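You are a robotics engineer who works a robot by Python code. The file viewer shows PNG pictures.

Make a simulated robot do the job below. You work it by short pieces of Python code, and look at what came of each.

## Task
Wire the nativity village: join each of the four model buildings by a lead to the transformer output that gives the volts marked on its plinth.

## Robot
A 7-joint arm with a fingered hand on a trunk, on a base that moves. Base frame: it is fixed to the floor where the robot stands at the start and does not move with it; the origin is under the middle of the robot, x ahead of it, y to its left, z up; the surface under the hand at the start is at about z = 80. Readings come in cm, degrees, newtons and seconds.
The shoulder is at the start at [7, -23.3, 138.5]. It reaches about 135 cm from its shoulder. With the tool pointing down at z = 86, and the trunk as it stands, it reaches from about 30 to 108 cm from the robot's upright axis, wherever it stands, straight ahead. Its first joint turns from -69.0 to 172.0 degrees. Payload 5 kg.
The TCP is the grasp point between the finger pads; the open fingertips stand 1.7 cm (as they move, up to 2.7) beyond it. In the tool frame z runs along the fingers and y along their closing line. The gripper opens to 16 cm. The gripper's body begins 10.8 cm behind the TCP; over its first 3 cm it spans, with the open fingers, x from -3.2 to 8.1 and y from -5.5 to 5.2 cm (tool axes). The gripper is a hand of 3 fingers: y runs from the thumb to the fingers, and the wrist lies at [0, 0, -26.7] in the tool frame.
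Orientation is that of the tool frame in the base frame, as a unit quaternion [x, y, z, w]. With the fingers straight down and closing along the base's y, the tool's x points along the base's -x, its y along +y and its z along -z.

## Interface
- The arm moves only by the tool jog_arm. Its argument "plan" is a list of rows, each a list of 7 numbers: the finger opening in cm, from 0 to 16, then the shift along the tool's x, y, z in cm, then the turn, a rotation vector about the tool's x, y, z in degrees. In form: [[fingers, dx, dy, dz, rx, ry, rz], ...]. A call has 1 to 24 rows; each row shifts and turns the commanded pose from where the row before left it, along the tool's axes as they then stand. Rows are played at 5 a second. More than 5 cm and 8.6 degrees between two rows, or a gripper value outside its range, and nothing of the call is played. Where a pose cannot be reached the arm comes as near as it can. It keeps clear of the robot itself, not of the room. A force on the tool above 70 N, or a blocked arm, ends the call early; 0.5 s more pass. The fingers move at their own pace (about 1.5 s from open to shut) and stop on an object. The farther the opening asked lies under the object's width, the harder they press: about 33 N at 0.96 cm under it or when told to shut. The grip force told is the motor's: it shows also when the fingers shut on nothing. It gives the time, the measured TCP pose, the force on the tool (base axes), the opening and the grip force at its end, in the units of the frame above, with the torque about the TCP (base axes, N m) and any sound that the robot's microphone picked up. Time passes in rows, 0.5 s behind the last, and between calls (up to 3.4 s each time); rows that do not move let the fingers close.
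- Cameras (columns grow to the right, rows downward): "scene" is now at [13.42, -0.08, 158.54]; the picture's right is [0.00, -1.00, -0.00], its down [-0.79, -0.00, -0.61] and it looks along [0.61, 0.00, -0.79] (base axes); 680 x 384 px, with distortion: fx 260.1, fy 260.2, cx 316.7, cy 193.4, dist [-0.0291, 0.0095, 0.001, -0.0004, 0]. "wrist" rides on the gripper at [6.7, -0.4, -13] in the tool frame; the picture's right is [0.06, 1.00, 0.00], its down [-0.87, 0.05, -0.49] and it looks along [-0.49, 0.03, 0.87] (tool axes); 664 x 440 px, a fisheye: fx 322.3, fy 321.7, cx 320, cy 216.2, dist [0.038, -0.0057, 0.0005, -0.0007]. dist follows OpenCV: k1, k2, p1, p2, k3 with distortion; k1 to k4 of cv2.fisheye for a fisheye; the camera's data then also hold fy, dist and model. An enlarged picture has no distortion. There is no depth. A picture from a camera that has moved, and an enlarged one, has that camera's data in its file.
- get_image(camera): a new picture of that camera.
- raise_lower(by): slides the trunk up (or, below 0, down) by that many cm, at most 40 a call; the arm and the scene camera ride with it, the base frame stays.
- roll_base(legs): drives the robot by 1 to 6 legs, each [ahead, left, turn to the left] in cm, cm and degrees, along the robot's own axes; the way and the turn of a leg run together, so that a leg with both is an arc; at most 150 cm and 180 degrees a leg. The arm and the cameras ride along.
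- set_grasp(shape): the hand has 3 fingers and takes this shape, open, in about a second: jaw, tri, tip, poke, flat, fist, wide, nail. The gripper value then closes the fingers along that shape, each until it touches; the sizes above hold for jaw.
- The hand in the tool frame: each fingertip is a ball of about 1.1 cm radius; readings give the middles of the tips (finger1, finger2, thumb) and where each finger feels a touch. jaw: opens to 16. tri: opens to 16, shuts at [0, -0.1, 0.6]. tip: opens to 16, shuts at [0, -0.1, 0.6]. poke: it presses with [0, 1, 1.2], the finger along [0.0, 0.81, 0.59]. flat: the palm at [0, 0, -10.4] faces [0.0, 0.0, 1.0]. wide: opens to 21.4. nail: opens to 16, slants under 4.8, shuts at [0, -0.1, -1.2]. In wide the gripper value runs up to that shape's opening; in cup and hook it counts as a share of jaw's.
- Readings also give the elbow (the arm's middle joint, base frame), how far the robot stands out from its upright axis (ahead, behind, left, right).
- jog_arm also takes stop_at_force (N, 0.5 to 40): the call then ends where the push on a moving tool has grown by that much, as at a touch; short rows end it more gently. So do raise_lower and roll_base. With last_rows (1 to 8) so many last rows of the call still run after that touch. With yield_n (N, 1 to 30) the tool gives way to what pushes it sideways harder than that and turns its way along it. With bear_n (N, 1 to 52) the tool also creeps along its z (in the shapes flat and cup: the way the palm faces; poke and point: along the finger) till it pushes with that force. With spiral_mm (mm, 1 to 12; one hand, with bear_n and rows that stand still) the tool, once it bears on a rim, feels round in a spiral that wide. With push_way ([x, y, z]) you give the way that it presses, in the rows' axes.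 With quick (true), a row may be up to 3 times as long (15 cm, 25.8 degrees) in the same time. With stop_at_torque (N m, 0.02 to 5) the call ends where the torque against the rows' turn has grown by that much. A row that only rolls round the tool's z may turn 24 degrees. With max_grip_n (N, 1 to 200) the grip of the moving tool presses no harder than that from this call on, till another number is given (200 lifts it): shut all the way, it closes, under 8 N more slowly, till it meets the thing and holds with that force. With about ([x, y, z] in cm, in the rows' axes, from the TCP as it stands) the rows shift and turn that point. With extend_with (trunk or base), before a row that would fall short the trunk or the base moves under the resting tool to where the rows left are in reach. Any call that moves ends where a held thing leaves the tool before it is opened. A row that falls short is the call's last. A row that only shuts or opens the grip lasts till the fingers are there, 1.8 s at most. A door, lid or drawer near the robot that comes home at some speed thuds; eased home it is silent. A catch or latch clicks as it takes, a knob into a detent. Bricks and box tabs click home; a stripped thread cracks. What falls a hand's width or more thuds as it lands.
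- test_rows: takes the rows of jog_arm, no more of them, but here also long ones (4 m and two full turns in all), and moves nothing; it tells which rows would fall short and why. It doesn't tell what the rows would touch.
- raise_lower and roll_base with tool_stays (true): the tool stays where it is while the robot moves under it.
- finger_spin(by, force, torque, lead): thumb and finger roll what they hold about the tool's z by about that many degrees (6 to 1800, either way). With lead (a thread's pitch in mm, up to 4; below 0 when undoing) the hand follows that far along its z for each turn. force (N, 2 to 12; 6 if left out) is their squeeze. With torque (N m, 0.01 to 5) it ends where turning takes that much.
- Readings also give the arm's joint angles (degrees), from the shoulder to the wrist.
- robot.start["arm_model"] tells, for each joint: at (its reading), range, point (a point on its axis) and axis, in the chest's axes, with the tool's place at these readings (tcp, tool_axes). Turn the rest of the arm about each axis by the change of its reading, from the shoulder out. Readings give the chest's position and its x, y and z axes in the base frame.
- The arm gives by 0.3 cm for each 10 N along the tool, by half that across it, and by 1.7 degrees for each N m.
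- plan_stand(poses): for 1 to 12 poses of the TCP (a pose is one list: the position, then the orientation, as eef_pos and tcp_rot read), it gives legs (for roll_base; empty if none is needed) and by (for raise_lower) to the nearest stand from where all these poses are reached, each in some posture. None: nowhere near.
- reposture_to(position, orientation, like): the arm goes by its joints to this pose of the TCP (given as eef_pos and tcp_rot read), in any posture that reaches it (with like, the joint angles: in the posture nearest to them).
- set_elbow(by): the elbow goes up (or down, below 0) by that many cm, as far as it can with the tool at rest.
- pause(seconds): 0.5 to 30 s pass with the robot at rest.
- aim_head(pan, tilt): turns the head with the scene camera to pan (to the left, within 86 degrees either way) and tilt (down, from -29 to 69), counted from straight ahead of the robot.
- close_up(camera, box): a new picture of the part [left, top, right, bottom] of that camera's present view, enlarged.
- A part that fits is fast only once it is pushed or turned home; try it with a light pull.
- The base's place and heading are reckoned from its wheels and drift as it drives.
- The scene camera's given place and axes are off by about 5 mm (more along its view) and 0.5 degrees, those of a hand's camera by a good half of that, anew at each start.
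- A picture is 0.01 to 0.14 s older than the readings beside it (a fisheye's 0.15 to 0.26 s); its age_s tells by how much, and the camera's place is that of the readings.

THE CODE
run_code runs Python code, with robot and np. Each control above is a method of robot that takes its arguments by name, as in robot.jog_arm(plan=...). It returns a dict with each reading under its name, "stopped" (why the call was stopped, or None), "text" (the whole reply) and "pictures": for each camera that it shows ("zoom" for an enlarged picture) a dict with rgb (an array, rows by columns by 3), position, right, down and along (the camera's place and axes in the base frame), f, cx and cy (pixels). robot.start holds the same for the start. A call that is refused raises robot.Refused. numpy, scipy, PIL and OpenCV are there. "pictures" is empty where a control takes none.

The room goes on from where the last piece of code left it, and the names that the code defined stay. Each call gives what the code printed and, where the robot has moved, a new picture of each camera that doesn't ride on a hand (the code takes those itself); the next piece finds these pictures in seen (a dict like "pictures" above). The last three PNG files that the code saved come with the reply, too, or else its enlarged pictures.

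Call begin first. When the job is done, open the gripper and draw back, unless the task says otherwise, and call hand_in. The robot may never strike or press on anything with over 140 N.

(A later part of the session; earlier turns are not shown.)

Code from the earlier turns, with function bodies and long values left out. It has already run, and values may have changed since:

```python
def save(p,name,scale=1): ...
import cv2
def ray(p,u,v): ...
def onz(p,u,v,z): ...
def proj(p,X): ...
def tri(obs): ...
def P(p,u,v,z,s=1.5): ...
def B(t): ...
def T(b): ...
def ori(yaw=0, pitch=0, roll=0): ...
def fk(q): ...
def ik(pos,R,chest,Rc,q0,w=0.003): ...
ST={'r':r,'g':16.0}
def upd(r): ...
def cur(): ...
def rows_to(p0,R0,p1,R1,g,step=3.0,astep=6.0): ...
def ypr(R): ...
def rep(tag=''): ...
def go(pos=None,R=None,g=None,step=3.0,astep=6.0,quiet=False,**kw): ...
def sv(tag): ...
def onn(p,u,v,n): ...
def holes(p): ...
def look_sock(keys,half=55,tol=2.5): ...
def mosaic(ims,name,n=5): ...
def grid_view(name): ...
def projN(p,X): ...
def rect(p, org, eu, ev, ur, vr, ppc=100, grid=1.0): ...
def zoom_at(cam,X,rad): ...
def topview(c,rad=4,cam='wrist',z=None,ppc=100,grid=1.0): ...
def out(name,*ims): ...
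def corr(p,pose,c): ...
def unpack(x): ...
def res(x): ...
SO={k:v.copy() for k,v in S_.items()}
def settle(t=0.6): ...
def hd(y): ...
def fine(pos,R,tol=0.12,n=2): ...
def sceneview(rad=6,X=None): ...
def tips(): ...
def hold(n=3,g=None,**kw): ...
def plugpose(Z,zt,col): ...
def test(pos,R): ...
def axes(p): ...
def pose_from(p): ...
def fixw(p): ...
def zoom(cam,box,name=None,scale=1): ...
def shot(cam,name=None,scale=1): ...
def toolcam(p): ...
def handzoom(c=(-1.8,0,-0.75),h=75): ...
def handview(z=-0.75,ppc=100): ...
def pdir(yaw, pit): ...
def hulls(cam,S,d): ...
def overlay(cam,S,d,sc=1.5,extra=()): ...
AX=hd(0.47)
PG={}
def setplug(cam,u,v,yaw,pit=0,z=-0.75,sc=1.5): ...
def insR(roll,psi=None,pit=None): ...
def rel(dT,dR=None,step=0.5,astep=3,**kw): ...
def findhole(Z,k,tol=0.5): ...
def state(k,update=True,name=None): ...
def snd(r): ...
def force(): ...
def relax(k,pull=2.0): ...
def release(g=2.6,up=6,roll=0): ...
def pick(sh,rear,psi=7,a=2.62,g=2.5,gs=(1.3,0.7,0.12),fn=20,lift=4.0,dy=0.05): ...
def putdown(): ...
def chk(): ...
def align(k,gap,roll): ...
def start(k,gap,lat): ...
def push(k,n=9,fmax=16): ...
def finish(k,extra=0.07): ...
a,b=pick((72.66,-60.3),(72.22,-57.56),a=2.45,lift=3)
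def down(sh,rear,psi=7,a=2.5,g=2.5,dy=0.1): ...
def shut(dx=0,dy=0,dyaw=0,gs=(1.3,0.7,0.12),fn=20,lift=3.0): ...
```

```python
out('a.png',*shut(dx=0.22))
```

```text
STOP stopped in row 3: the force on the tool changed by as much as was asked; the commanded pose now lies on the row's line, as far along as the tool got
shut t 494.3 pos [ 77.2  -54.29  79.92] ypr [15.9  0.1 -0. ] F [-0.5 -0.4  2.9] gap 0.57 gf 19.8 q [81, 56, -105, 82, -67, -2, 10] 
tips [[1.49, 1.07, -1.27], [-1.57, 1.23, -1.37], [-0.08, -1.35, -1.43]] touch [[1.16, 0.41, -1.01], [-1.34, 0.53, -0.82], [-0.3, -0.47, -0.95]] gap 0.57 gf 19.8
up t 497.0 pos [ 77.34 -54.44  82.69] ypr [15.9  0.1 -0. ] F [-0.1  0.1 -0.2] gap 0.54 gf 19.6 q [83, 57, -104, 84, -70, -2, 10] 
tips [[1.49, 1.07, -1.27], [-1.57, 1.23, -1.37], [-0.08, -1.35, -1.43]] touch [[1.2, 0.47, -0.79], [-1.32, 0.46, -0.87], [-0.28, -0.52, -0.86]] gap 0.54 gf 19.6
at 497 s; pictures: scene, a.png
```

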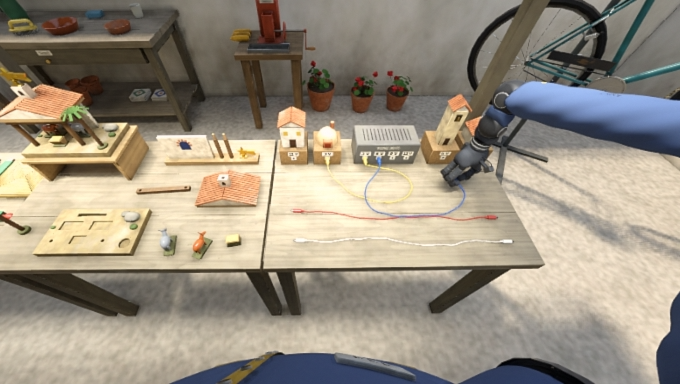

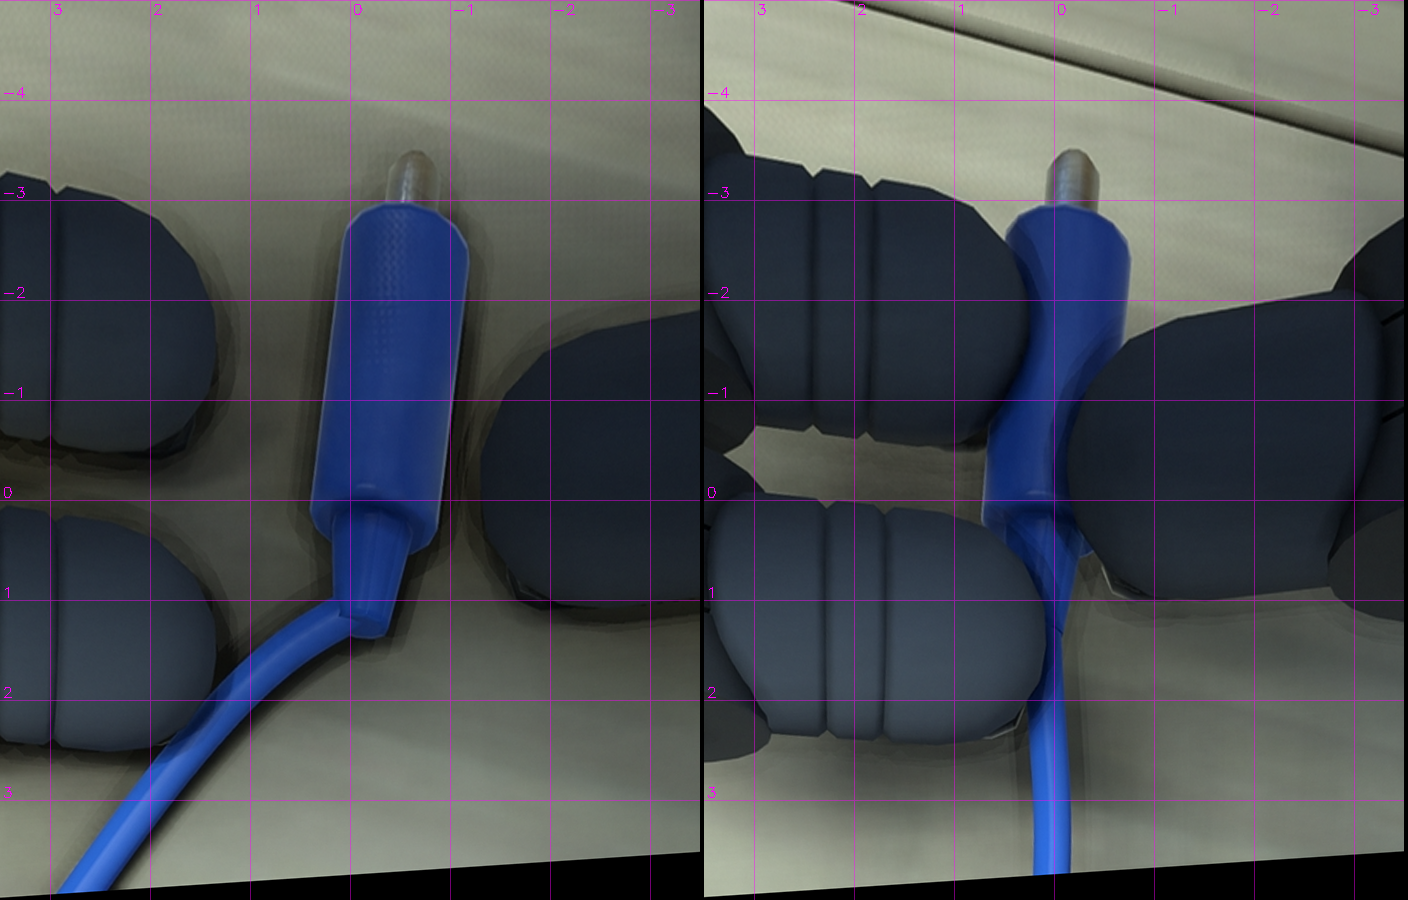

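```python
PG.update(yaw=5,pit=0)
go((82,-52.3,83.3),insR(0),step=1.0,astep=4);settle();tips()
Z=handzoom((-2.6,0,-0.75),80);ZT_=toolcam(Z)
out('a.png',overlay(ZT_,np.array([-2.6,-0.14,-0.75]),pdir(5,0)))
```

```text
t 498.7 pos [ 81.9  -52.24  83.28] ypr [ 5.3  0.1 -0.3] F [-0.3 -0.9  0. ] gap 0.51 gf 19.3 q [82, 52, -102, 77, -72, -1, 20] 
tips [[1.49, 1.07, -1.27], [-1.57, 1.23, -1.37], [-0.08, -1.35, -1.43]] touch [[1.06, 0.45, -0.85], [-1.3, 0.51, -0.84], [-0.3, -0.54, -0.81]] gap 0.51 gf 20.0
at 499 s; pictures: scene, a.png
```

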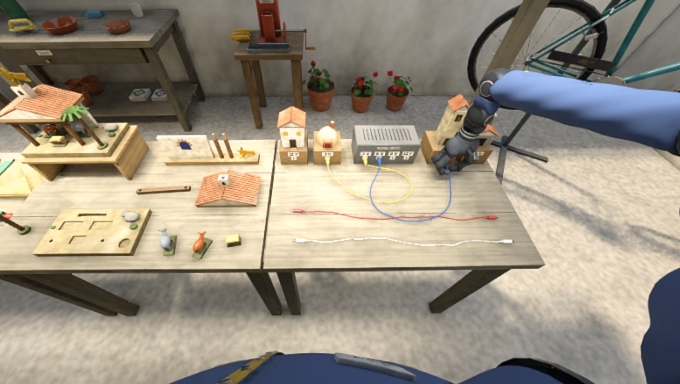

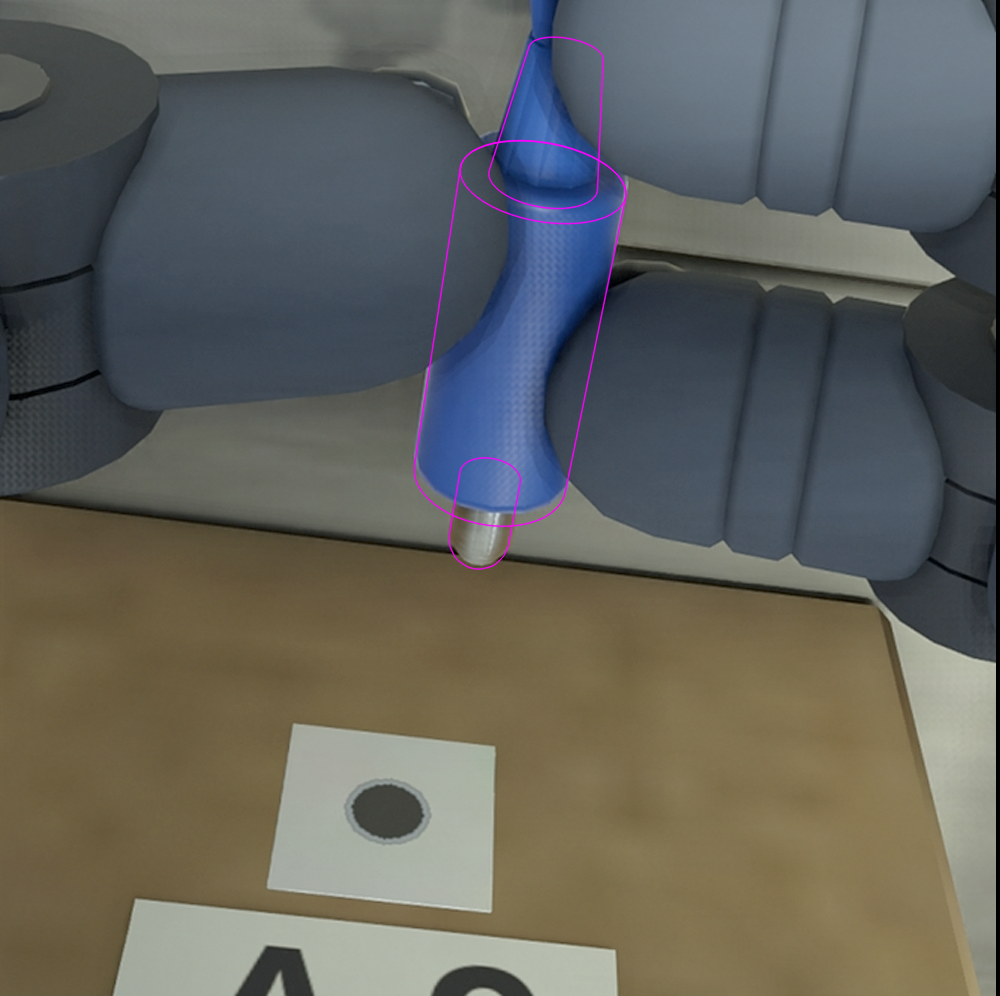

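```python
setplug(ZT_,480,538,5.5,z=-0.68)
g_,lat=align('B6',1.1,0);o=ST['ov'][250:850,200:750]
out('a.png',o,*start('B6',g_,lat))
out('b.png',sceneview(16,SO['B6']+[0,0,10]))
```

```text
tip [-3.55 -0.21 -0.68] shoulder [-2.65 -0.12 -0.68]
B6 hole [ 88.72 -52.48  83.86] gap 3.24 off l -0.37 z -0.17 dir yaw 0.0 pitch 0.1 F [ 0.6 -0.  -0.5]
B6 hole [ 88.72 -52.48  83.83] gap 1.55 off l -0.21 z 0.01 dir yaw 0.5 pitch 0.0 F [ 0.5 -0.2 -0.2]
B6 hole [ 88.72 -52.54  83.77] gap 1.43 off l 0.06 z -0.09 dir yaw 0.4 pitch -0.0 F [ 0.2 -0.2 -0.1]
B6 hole [ 88.72 -52.6   83.9 ] gap 0.91 off l 0.02 z 0.12 dir yaw 0.4 pitch -0.0 F [-0.   0.2  0.2]
B6 hole None gap 0.24 off l -0.18 z 0.08 dir yaw 0.4 pitch 0.0 F [ 0.   0.1 -0.3]
STOP stopped in row 9: the force on the tool changed by as much as was asked; the commanded pose now lies on the row's line, as far along as the tool got
B6 hole None gap -0.34 off l -0.21 z 0.05 dir yaw 0.5 pitch 0.0 F [-0.2  0.2  0. ]
tips [[1.49, 1.07, -1.27], [-1.57, 1.23, -1.37], [-0.08, -1.35, -1.43]] touch [[1.07, 0.32, -0.62], [-1.26, 0.49, -0.85], [-0.34, -0.53, -0.78]] gap 0.5 gf 19.9
at 509 s; pictures: scene, a.png, b.png
```

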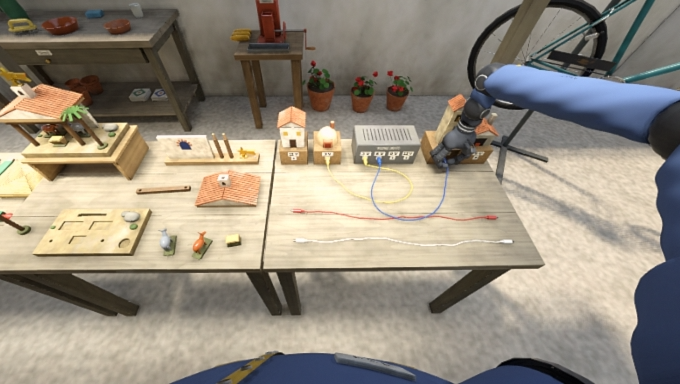

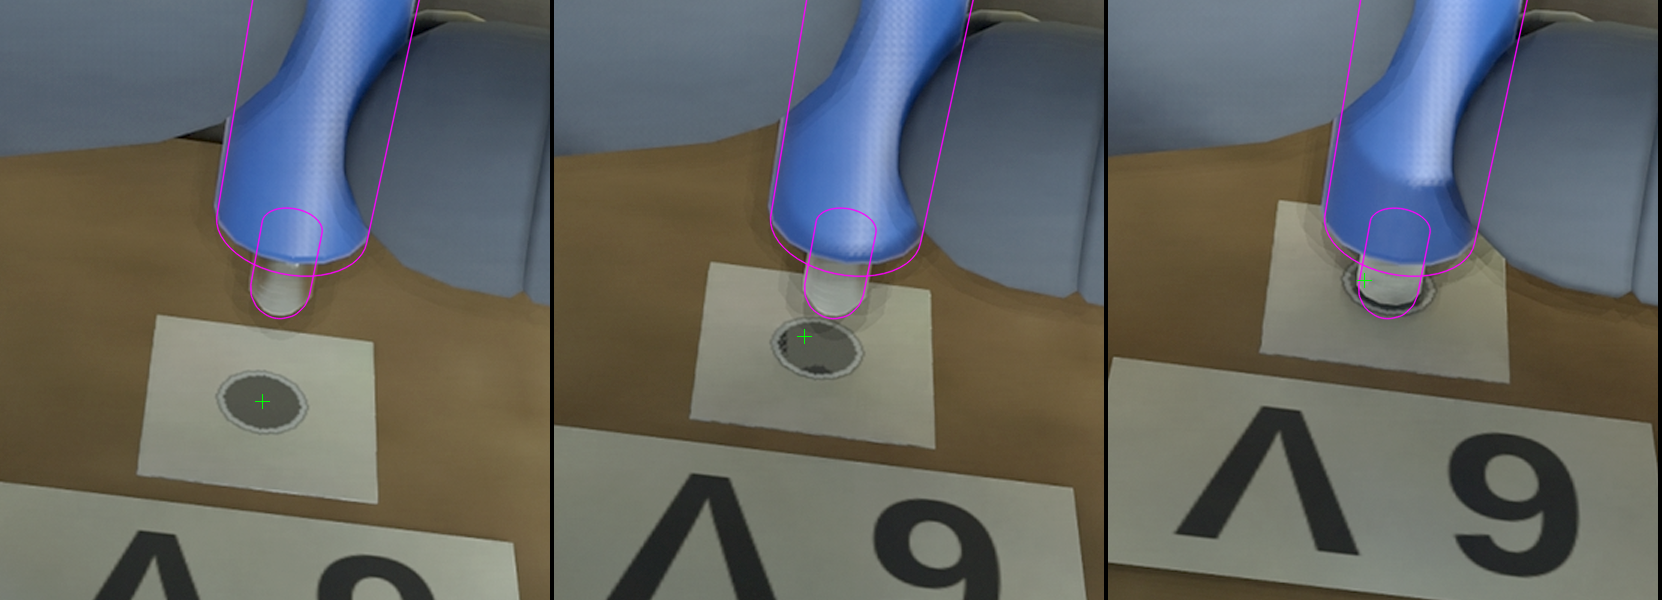

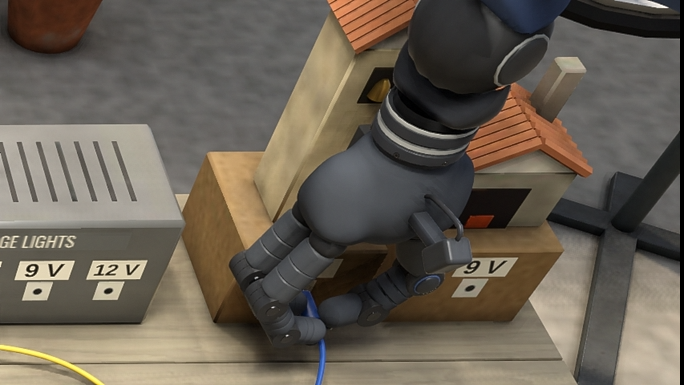

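```python
print(push('B6'));print(T(ST['r']['wrist_torque']))
```

```text
B6 hole None gap -0.25 off l -0.16 z 0.07 dir yaw 0.6 pitch 0.0 F [-3.   1.2  0. ]
    [[1.13, 0.32, -0.63], [-1.39, 0.49, -0.87], [-0.25, -0.48, -0.75]] 20.1
B6 hole None gap -0.46 off l -0.07 z 0.08 dir yaw 0.5 pitch 0.0 F [-4.6 -0.4  0.8]
    [[1.11, 0.49, -0.61], [-1.32, 0.59, -0.84], [-0.28, -0.48, -0.71]] 19.9
B6 hole None gap -0.42 off l -0.12 z 0.13 dir yaw 0.5 pitch -0.0 F [-8.9 -0.7  1. ]
    [[1.11, 0.38, -0.53], [-1.37, 0.5, -0.83], [-0.24, -0.55, -0.66]] 19.9
B6 hole None gap -0.53 off l -0.02 z 0.14 dir yaw 0.5 pitch 0.0 F [-12.1   0.7   2.2]
    [[1.09, 0.39, -0.46], [-1.43, 0.51, -0.81], [-0.28, -0.55, -0.71]] 19.7
B6 hole None gap -0.58 off l -0.01 z 0.16 dir yaw 0.5 pitch 0.0 F [-15.8   0.6   3. ]
    [[1.14, 0.45, -0.5], [-1.36, 0.55, -0.92], [-0.24, -0.54, -0.69]] 20.1
B6 hole None gap -0.67 off l -0.02 z 0.27 dir yaw 0.5 pitch -0.1 F [-18.    1.6   2.3]
    [[1.11, 0.46, -0.49], [-1.4, 0.59, -0.95], [-0.21, -0.52, -0.7]] 19.8
False
[-0.02 -0.14  0.09]
at 517 s; pictures: scene, a.png
```

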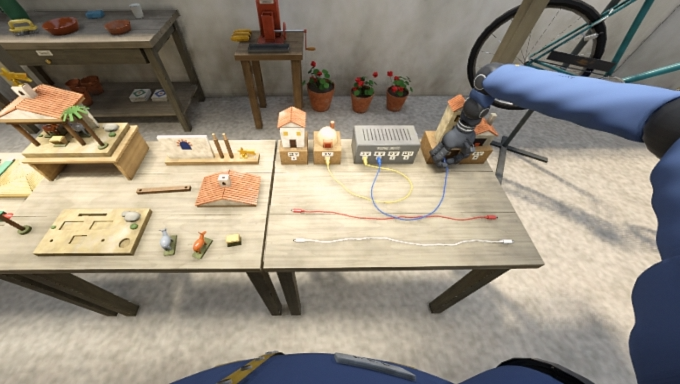

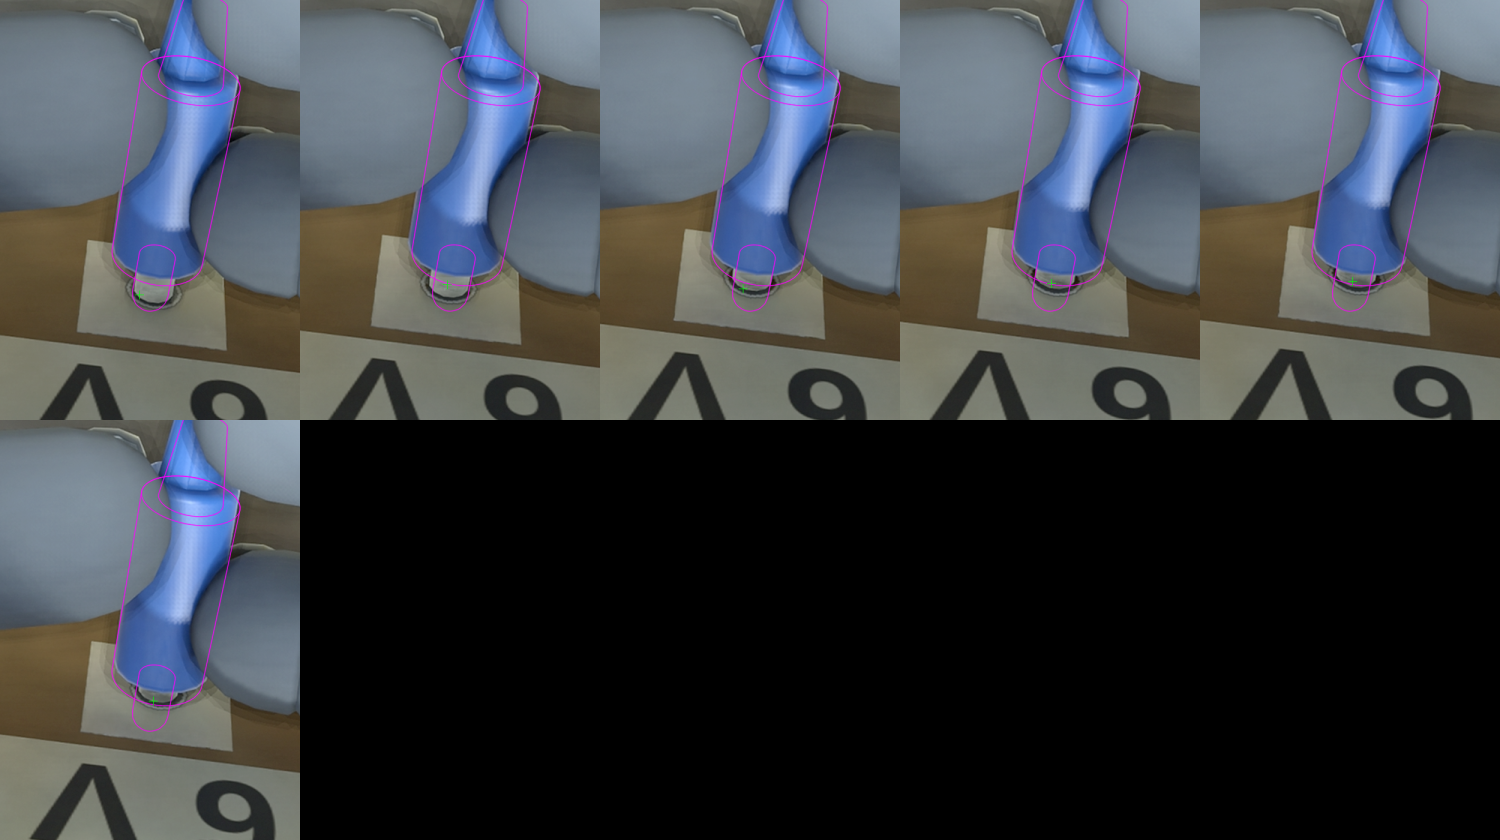

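```python
rel(-0.3*AX,step=0.1);print(force())
ims=[]
for i in range(3):
    rel([0,0,0.1],step=0.1);F=force();print(F,T(ST['r']['wrist_torque']),ST['r'].get('touch'));state('B6',False);ims.append(ST['ov'][50:750,230:730])
    if F[2]<-1.0: break
out('a.png',*ims)
```

```text
[-11.16   0.63   2.37]
[-10.27   0.36   0.9 ] [-0.   -0.11  0.02] [[1.16, 0.43, -0.48], [-1.42, 0.46, -0.86], [-0.32, -0.54, -0.71]]
B6 hole None gap -0.66 off l -0.04 z 0.22 dir yaw 0.5 pitch -0.1 F [-10.3   0.4   0.9]
[-10.12   0.58   0.52] [-0.   -0.08  0.02] [[1.09, 0.41, -0.42], [-1.4, 0.53, -0.75], [-0.31, -0.57, -0.66]]
B6 hole None gap -0.71 off l -0.01 z 0.05 dir yaw 0.5 pitch -0.1 F [-10.1   0.6   0.5]
[-6.68 -0.25 -1.92] [-0.01 -0.01  0.  ] [[1.18, 0.41, -0.5], [-1.3, 0.54, -0.71], [-0.23, -0.53, -0.6]]
B6 hole None gap -0.80 off l -0.02 z -0.04 dir yaw 0.6 pitch -0.2 F [-6.7 -0.3 -1.9]
at 522 s; pictures: scene, a.png
```

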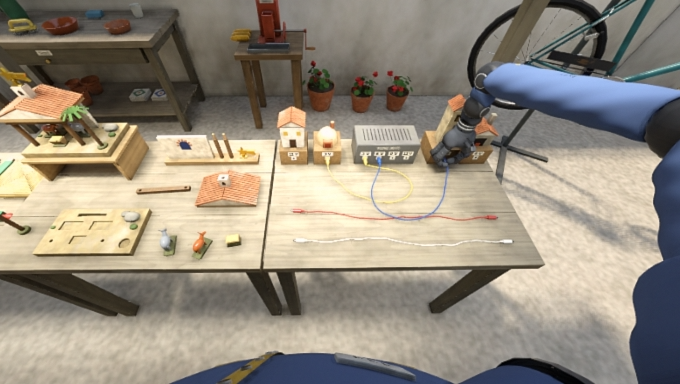

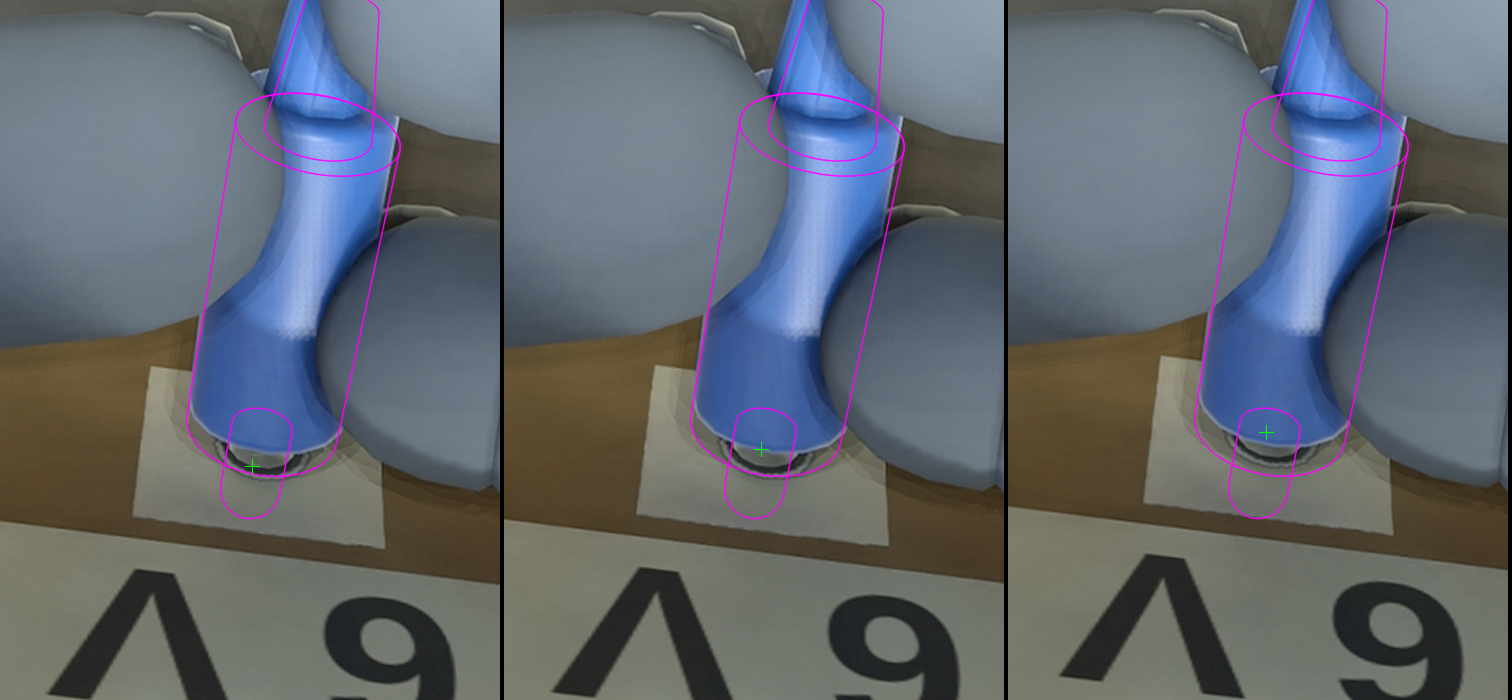

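```python
print(push('B6',n=5));print(T(ST['r']['wrist_torque']))
```

```text
B6 hole None gap -0.83 off l 0.00 z -0.03 dir yaw 0.5 pitch -0.2 F [-9.2  0.3 -0.7]
    [[1.13, 0.38, -0.43], [-1.31, 0.65, -0.67], [-0.34, -0.46, -0.59]] 20.0
['heard: snap']
B6 hole None gap -0.98 off l -0.06 z -0.10 dir yaw 0.5 pitch -0.1 F [-9.  -0.1 -0.9]
    [[1.13, 0.37, -0.44], [-1.3, 0.69, -0.73], [-0.29, -0.57, -0.55]] 19.8
B6 hole None gap -1.01 off l -0.04 z -0.09 dir yaw 0.6 pitch -0.1 F [-9.1  0.8 -0.8]
    [[1.13, 0.46, -0.43], [-1.28, 0.59, -0.64], [-0.28, -0.5, -0.61]] 19.7
B6 hole None gap -0.97 off l -0.06 z 0.02 dir yaw 0.5 pitch -0.2 F [-11.9  -0.1  -1.4]
    [[1.05, 0.45, -0.49], [-1.28, 0.55, -0.75], [-0.28, -0.48, -0.64]] 19.9
B6 hole None gap -0.99 off l -0.07 z 0.03 dir yaw 0.4 pitch -0.3 F [-15.5  -0.2  -1.2]
    [[1.12, 0.42, -0.38], [-1.28, 0.58, -0.74], [-0.27, -0.49, -0.56]] 19.7
True
[ 0.01 -0.03 -0.04]
at 529 s; pictures: scene, a.png
```

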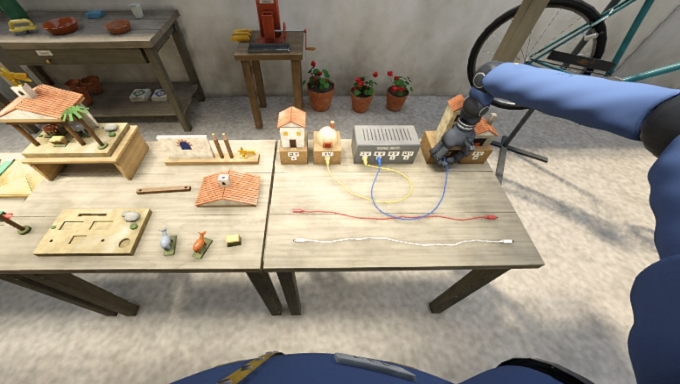

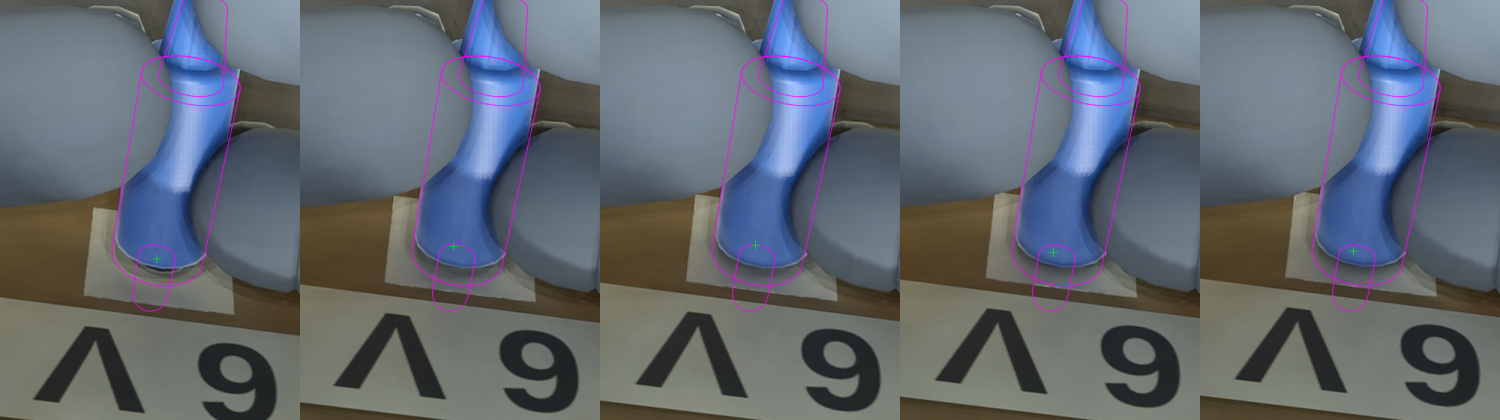

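```python
def relax(k,pull=2.0):
    for i in range(8):
        F=force()
        if F[0]>pull*0.6: break
        d=np.clip((F[0]-pull)/60,-0.2,-0.05)
        rel(d*AX+np.array([0,np.clip(F[1]/80,-.05,.05),np.clip(F[2]/60,-.06,.06)]),step=0.1)
    state(k,False);print('pull',F)
    rel(np.clip(F[0]/30+0.03,0,0.2)*AX,step=0.1);print('rest',force())
finish('B6',0.04)
go((72,-40,93),ori(10),g=3.5,quiet=True)
go((66,3,90),ori(95),quiet=True)
go((65,4,85.5),ori(95));settle()
out('a.png',topview((65,5),rad=4))
```

```text
seat [-18.88   0.44  -1.16]
B6 hole None gap -1.11 off l -0.04 z -0.17 dir yaw 0.4 pitch 0.0 F [ 2.5 -1.3 -0.6]
pull [ 2.5  -1.3  -0.55]
rest [ 0.24 -0.22 -0.14]
open F [-0.15 -0.03  0.11]
tips [[1.51, 2.39, -1.22], [-1.45, 2.38, -1.12], [0.01, -2.51, -1.33]] touch None gap 2.69 gf 0.1
 t 544.9 pos [ 82.27 -52.77  89.42] ypr [ 5.9  0.1 -0.3] F [ 0.3  0.2 -0.1] gap 2.69 gf 0.0 q [91, 52, -107, 80, -73, 3, 21] 
 t 550.9 pos [65.1   3.95 85.31] ypr [94.9 -0.1  0.2] F [ 0.1  0.3 -0.5] gap 3.29 gf 0.1 q [87, 15, -111, 103, -70, -8, -9]
at 551 s; pictures: scene, b.png, a.png
```

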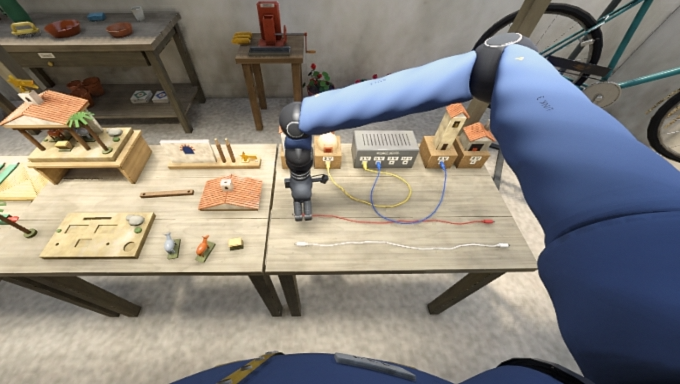

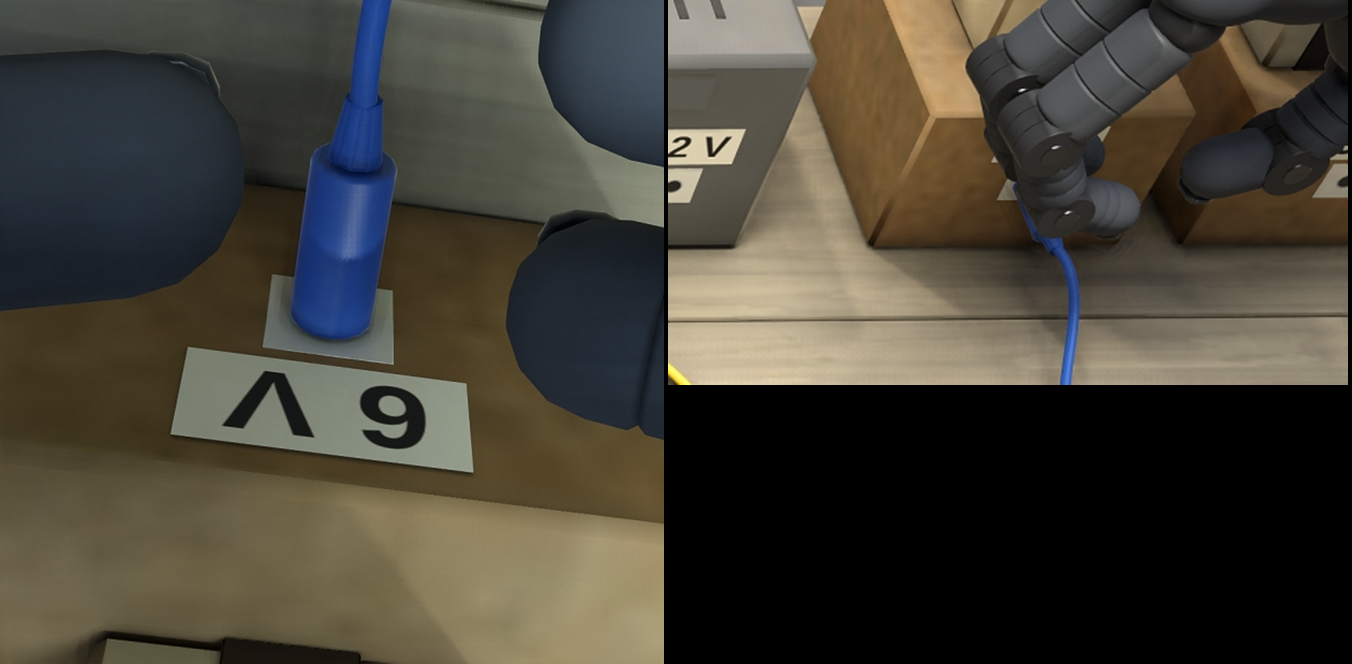

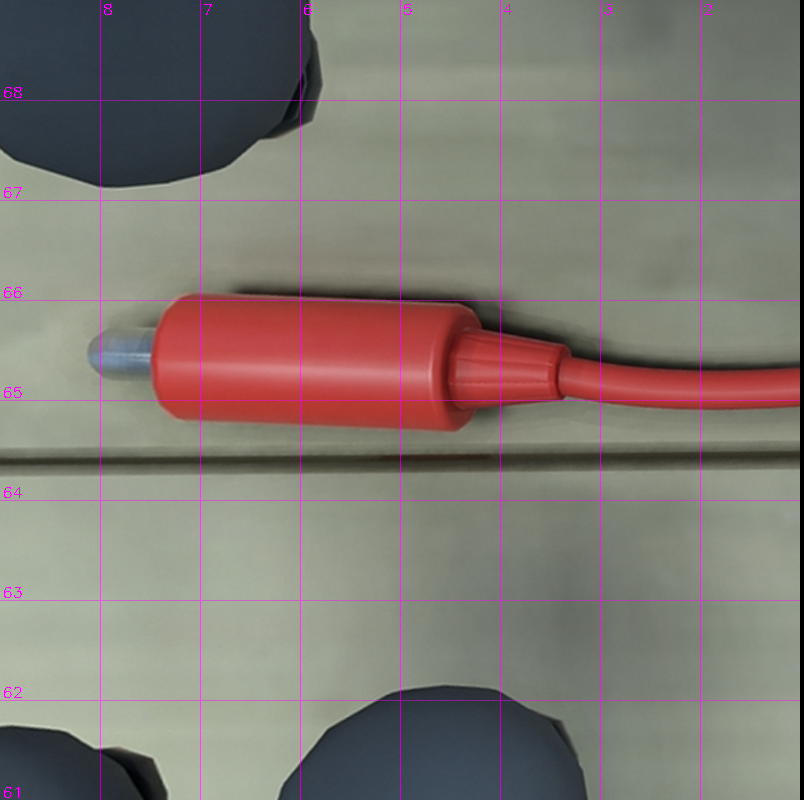

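```python
out('a.png',down((65.43,7.2),(65.33,4.42)))
```

```text
plug yaw 87.9398889762767 len 2.7817979797246246
STOP stopped in row 8: the force on the tool changed by as much as was asked; the commanded pose now lies on the row's line, as far along as the tool got
down t 559.7 pos [65.22  4.45 79.8 ] ypr [94.9  0.1 -0.4] F [-0.2 -0.   0.8] gap 2.51 gf 0.0 q [83, 14, -113, 99, -67, -11, -12] 
tips [[1.48, 2.28, -1.25], [-1.51, 2.29, -1.21], [0.04, -2.46, -1.24]] touch [[1.63, 2.22, -0.25], [-1.5, 2.02, -0.16], [0.03, -2.59, -0.1]] gap 2.51 gf 0.0
at 560 s; pictures: scene, a.png
```

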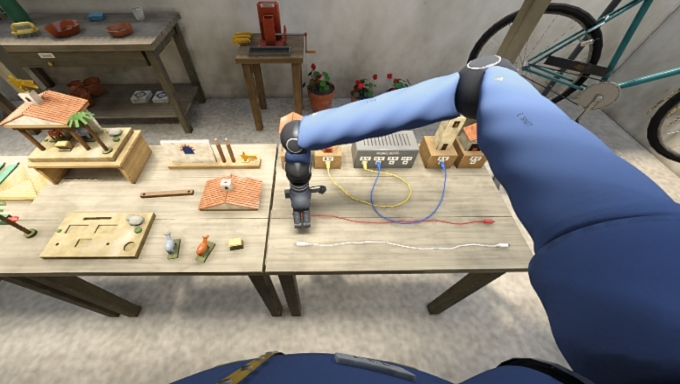

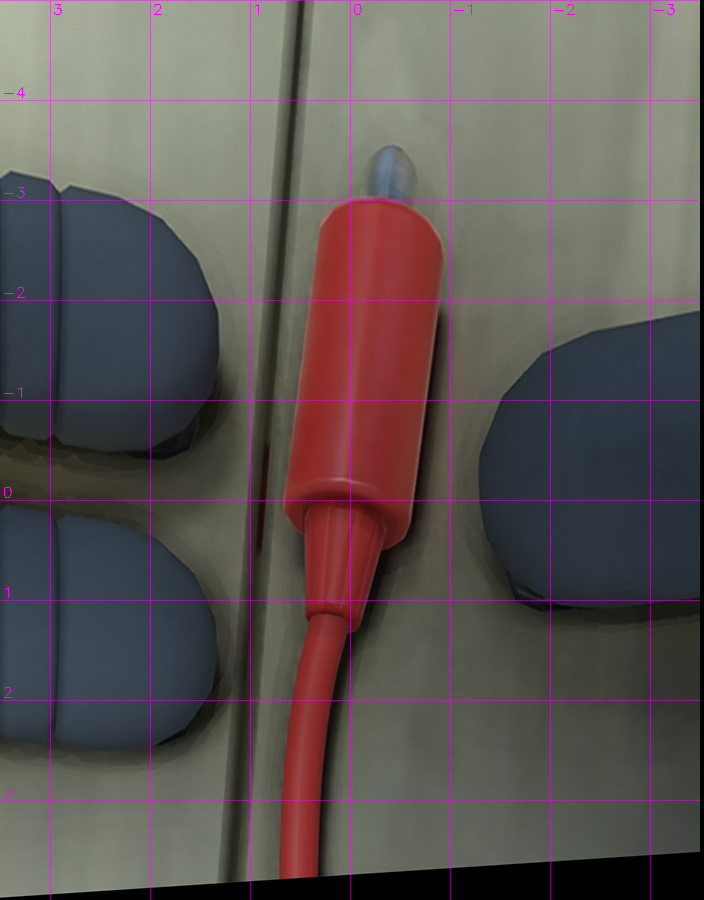

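```python
out('a.png',*shut())
```

```text
shut t 564.5 pos [65.16  4.43 79.84] ypr [94.9  0.  -0.3] F [-0.2 -0.7  2.2] gap 0.48 gf 20.0 q [83, 14, -113, 99, -67, -11, -12] 
tips [[1.56, 1.15, -1.19], [-1.51, 1.28, -1.23], [0.03, -1.33, -1.57]] touch [[1.01, 0.69, -0.8], [-1.39, 0.65, -1.01], [-0.2, -0.49, -1.09]] gap 0.48 gf 20.0
up t 567.1 pos [65.32  4.56 82.58] ypr [94.9  0.1 -0.4] F [-0.4 -0.1 -0.3] gap 0.39 gf 14.3 q [84, 14, -111, 100, -69, -10, -10] 
tips [[1.56, 1.15, -1.19], [-1.51, 1.28, -1.23], [0.02, -1.28, -1.41]] touch [[0.86, 0.63, -0.93], [-1.39, 0.49, -1.0], [-0.17, -0.51, -0.95]] gap 0.39 gf 14.3
at 567 s; pictures: scene, a.png
```

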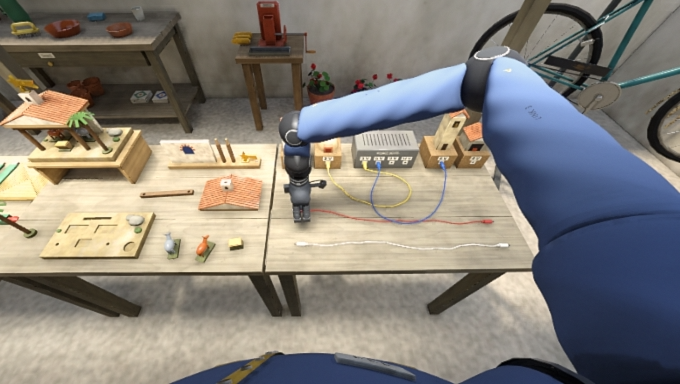

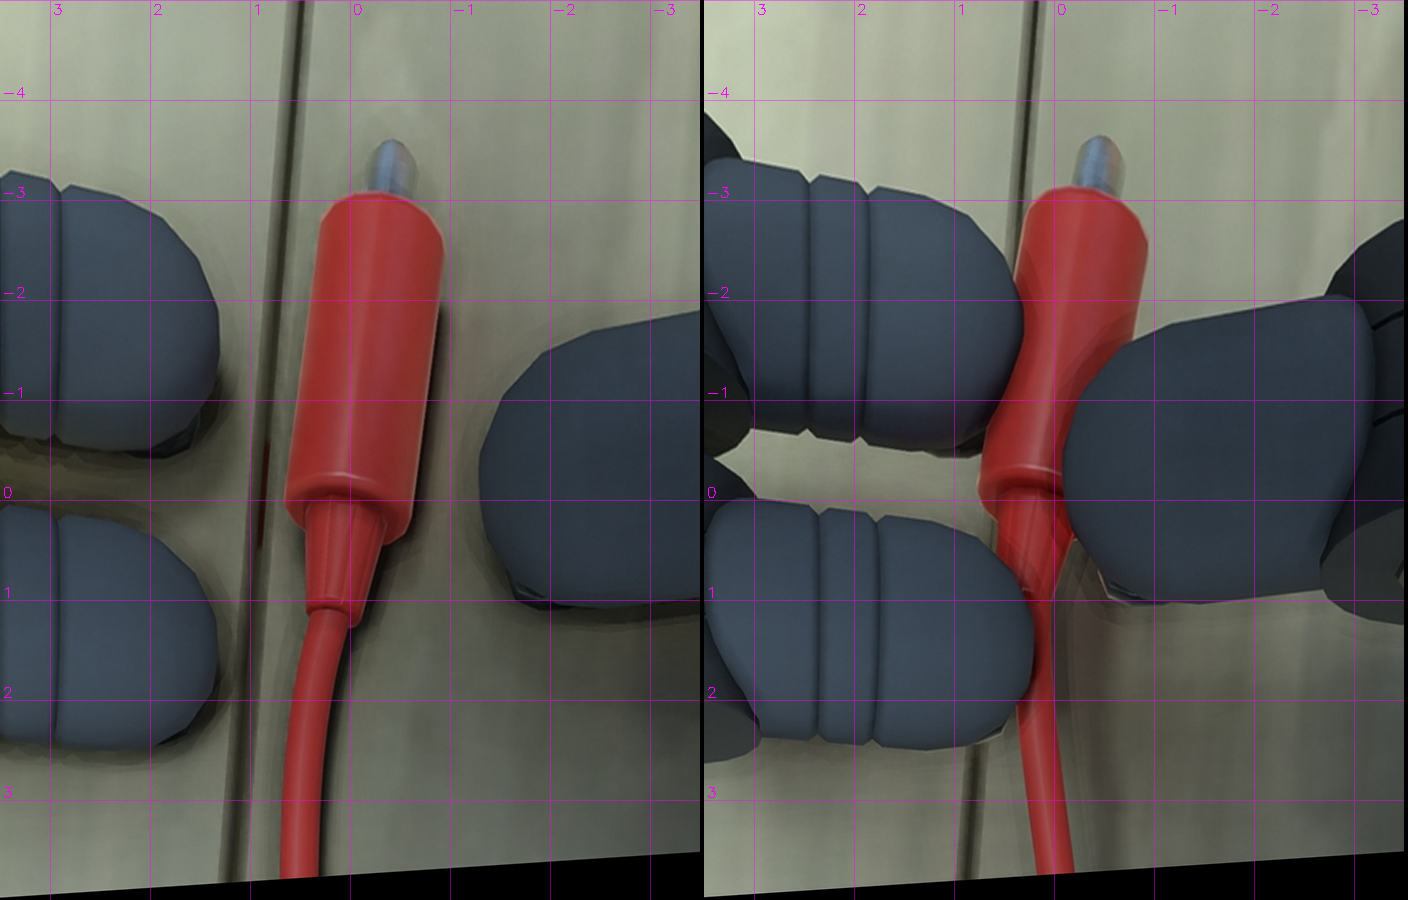

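```python
PG.update(yaw=9.5,pit=0)
go((66,-1,88),ori(65),step=1.5,astep=4);print(chk())
go((67,-16,92),ori(15),step=1.5,astep=4);print(chk())
go((71,-32,90),insR(8),step=1.5,astep=4);print(chk())
go((81,-31.5,85.5),insR(15),step=1.2,astep=4)
go((82,-31.5,83.3),insR(15),step=0.6,astep=4);settle();tips()
Z=handzoom((-2.6,0,-0.75),80);ZT_=toolcam(Z)
out('a.png',overlay(ZT_,np.array([-2.68,-0.3,-0.75]),pdir(9.5,0)))
out('b.png',sceneview(18,SO['T9']+[-10,0,-2]))
```

```text
t 569.1 pos [65.96 -1.11 88.01] ypr [65.2  0.1 -0.1] F [-0.7  0.9 -0.5] gap 0.38 gf 13.7 q [88, 21, -110, 106, -71, -7, 19] 
True
 t 572.1 pos [ 67.03 -15.94  92.37] ypr [14.7 -0.2 -0.3] F [0.2 0.  0.6] gap 0.38 gf 14.3 q [91, 36, -108, 112, -74, -6, 60] 
True
 t 575.1 pos [ 70.96 -31.92  89.62] ypr [10.4  1.2  7.8] F [-0.  -0.8  0.4] gap 0.38 gf 13.7 q [91, 52, -110, 105, -65, 1, 41] 
True
 t 577.9 pos [ 80.88 -31.71  85.73] ypr [10.1  2.5 14.9] F [-0.3  0.8 -0.6] gap 0.38 gf 14.2 q [87, 47, -108, 88, -59, 10, 32] 
 t 579.9 pos [ 82.08 -31.32  83.42] ypr [10.   2.6 14.8] F [-0.5  0.8 -0.7] gap 0.35 gf 14.0 q [86, 46, -108, 86, -59, 10, 31] 
tips [[1.56, 1.15, -1.19], [-1.51, 1.28, -1.23], [0.02, -1.28, -1.41]] touch [[0.91, 0.66, -0.8], [-1.47, 0.51, -1.01], [-0.18, -0.39, -0.9]] gap 0.35 gf 13.8
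at 581 s; pictures: scene, a.png, b.png
```

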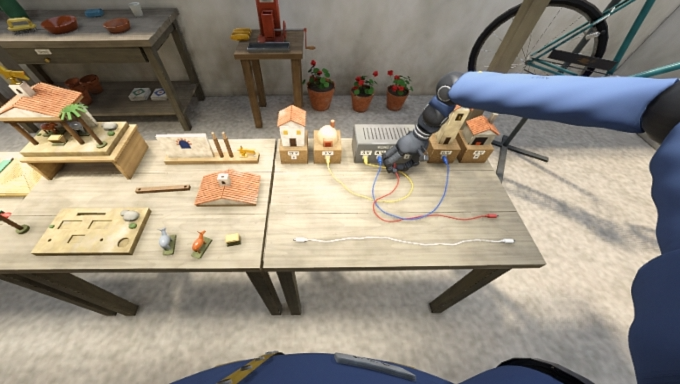

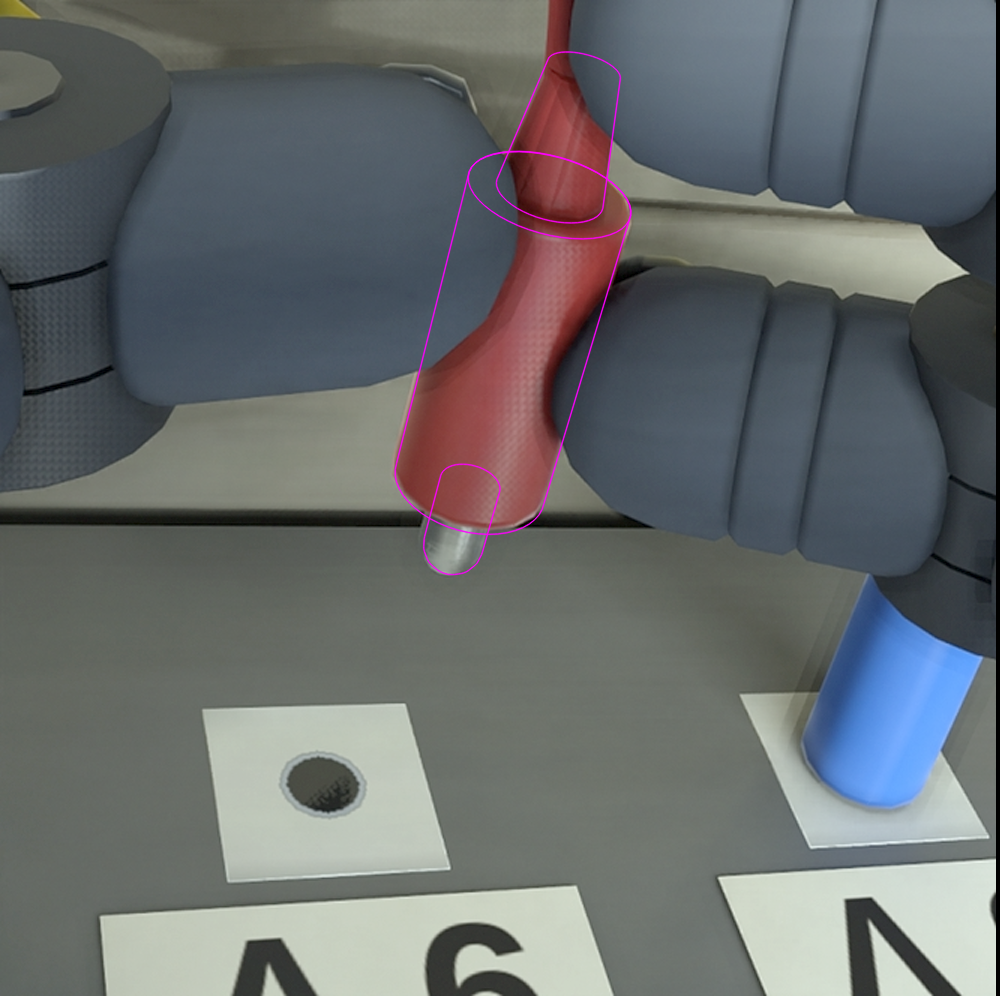

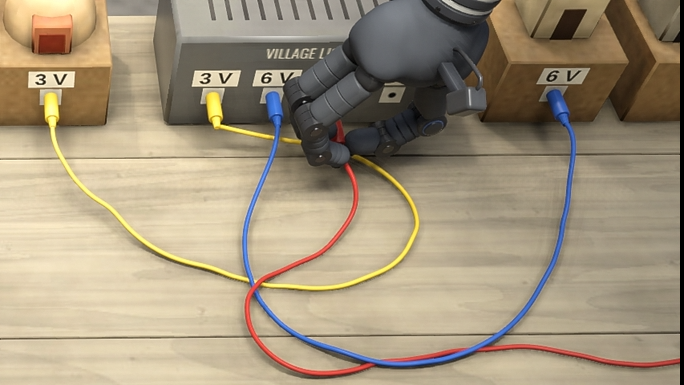

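```python
def push(k,n=11,fmax=16):
    ims=[];snap=False;F=np.zeros(3)
    for i in range(n):
        side=np.array([0,np.clip(F[1]/30,-.05,.05) if abs(F[1])>1 else 0,np.clip(F[2]/18,-.06,.1) if abs(F[2])>0.7 else 0])
        r=rel((0.1 if (snap or F[0]<-12) else 0.17)*AX+side,step=0.1,stop_at_force=12);s1=snd(r)
        r=hold(3);s1+=snd(r);snap=snap or bool(s1);F=T(r['mean force'])
        if s1: print(s1)
        state(k,False);print('   ',r.get('touch'),r['grasp_force']);ims.append(cv2.resize(ST['ov'][50:750,230:730],None,fx=0.6,fy=0.6,interpolation=cv2.INTER_AREA))
        if F[0]<-fmax or not chk() or (snap and F[0]<-13): break
    mosaic(ims,'a.png',5)
    return snap
setplug(ZT_,451,547,9.7,z=-0.75)
g_,lat=align('T9',1.1,15);o=ST['ov'][250:850,200:750]
out('a.png',o,*start('T9',g_,lat))
```

```text
tip [-3.6  -0.46 -0.75] shoulder [-2.71 -0.31 -0.75]
T9 hole [ 88.54 -31.87  83.8 ] gap 2.78 off l -0.52 z -0.21 dir yaw 0.1 pitch 0.1 F [-0.2  0.  -0.3]
T9 hole [ 88.54 -31.82  83.91] gap 1.41 off l 0.06 z 0.18 dir yaw 0.6 pitch -0.0 F [-0.2  0.4 -0.1]
T9 hole [ 88.54 -31.79  83.85] gap 1.37 off l 0.07 z -0.01 dir yaw 0.6 pitch 0.1 F [-0.3  0.1  0.2]
T9 hole [ 88.54 -31.75  83.85] gap 1.24 off l 0.02 z -0.05 dir yaw 0.5 pitch 0.1 F [ 0.1  0.9 -0.1]
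T9 hole None gap 0.19 off l -0.06 z 0.02 dir yaw 0.6 pitch 0.1 F [ 0.1  0.3 -0.1]
STOP stopped in row 7: the force on the tool changed by as much as was asked; the commanded pose now lies on the row's line, as far along as the tool got
T9 hole None gap -0.15 off l 0.05 z -0.13 dir yaw 0.6 pitch 0.2 F [-0.3  0.1  0.5]
tips [[1.56, 1.15, -1.19], [-1.51, 1.28, -1.23], [0.02, -1.28, -1.41]] touch [[0.87, 0.52, -0.82], [-1.36, 0.46, -1.02], [-0.35, -0.42, -0.85]] gap 0.34 gf 18.2
at 590 s; pictures: scene, a.png
```

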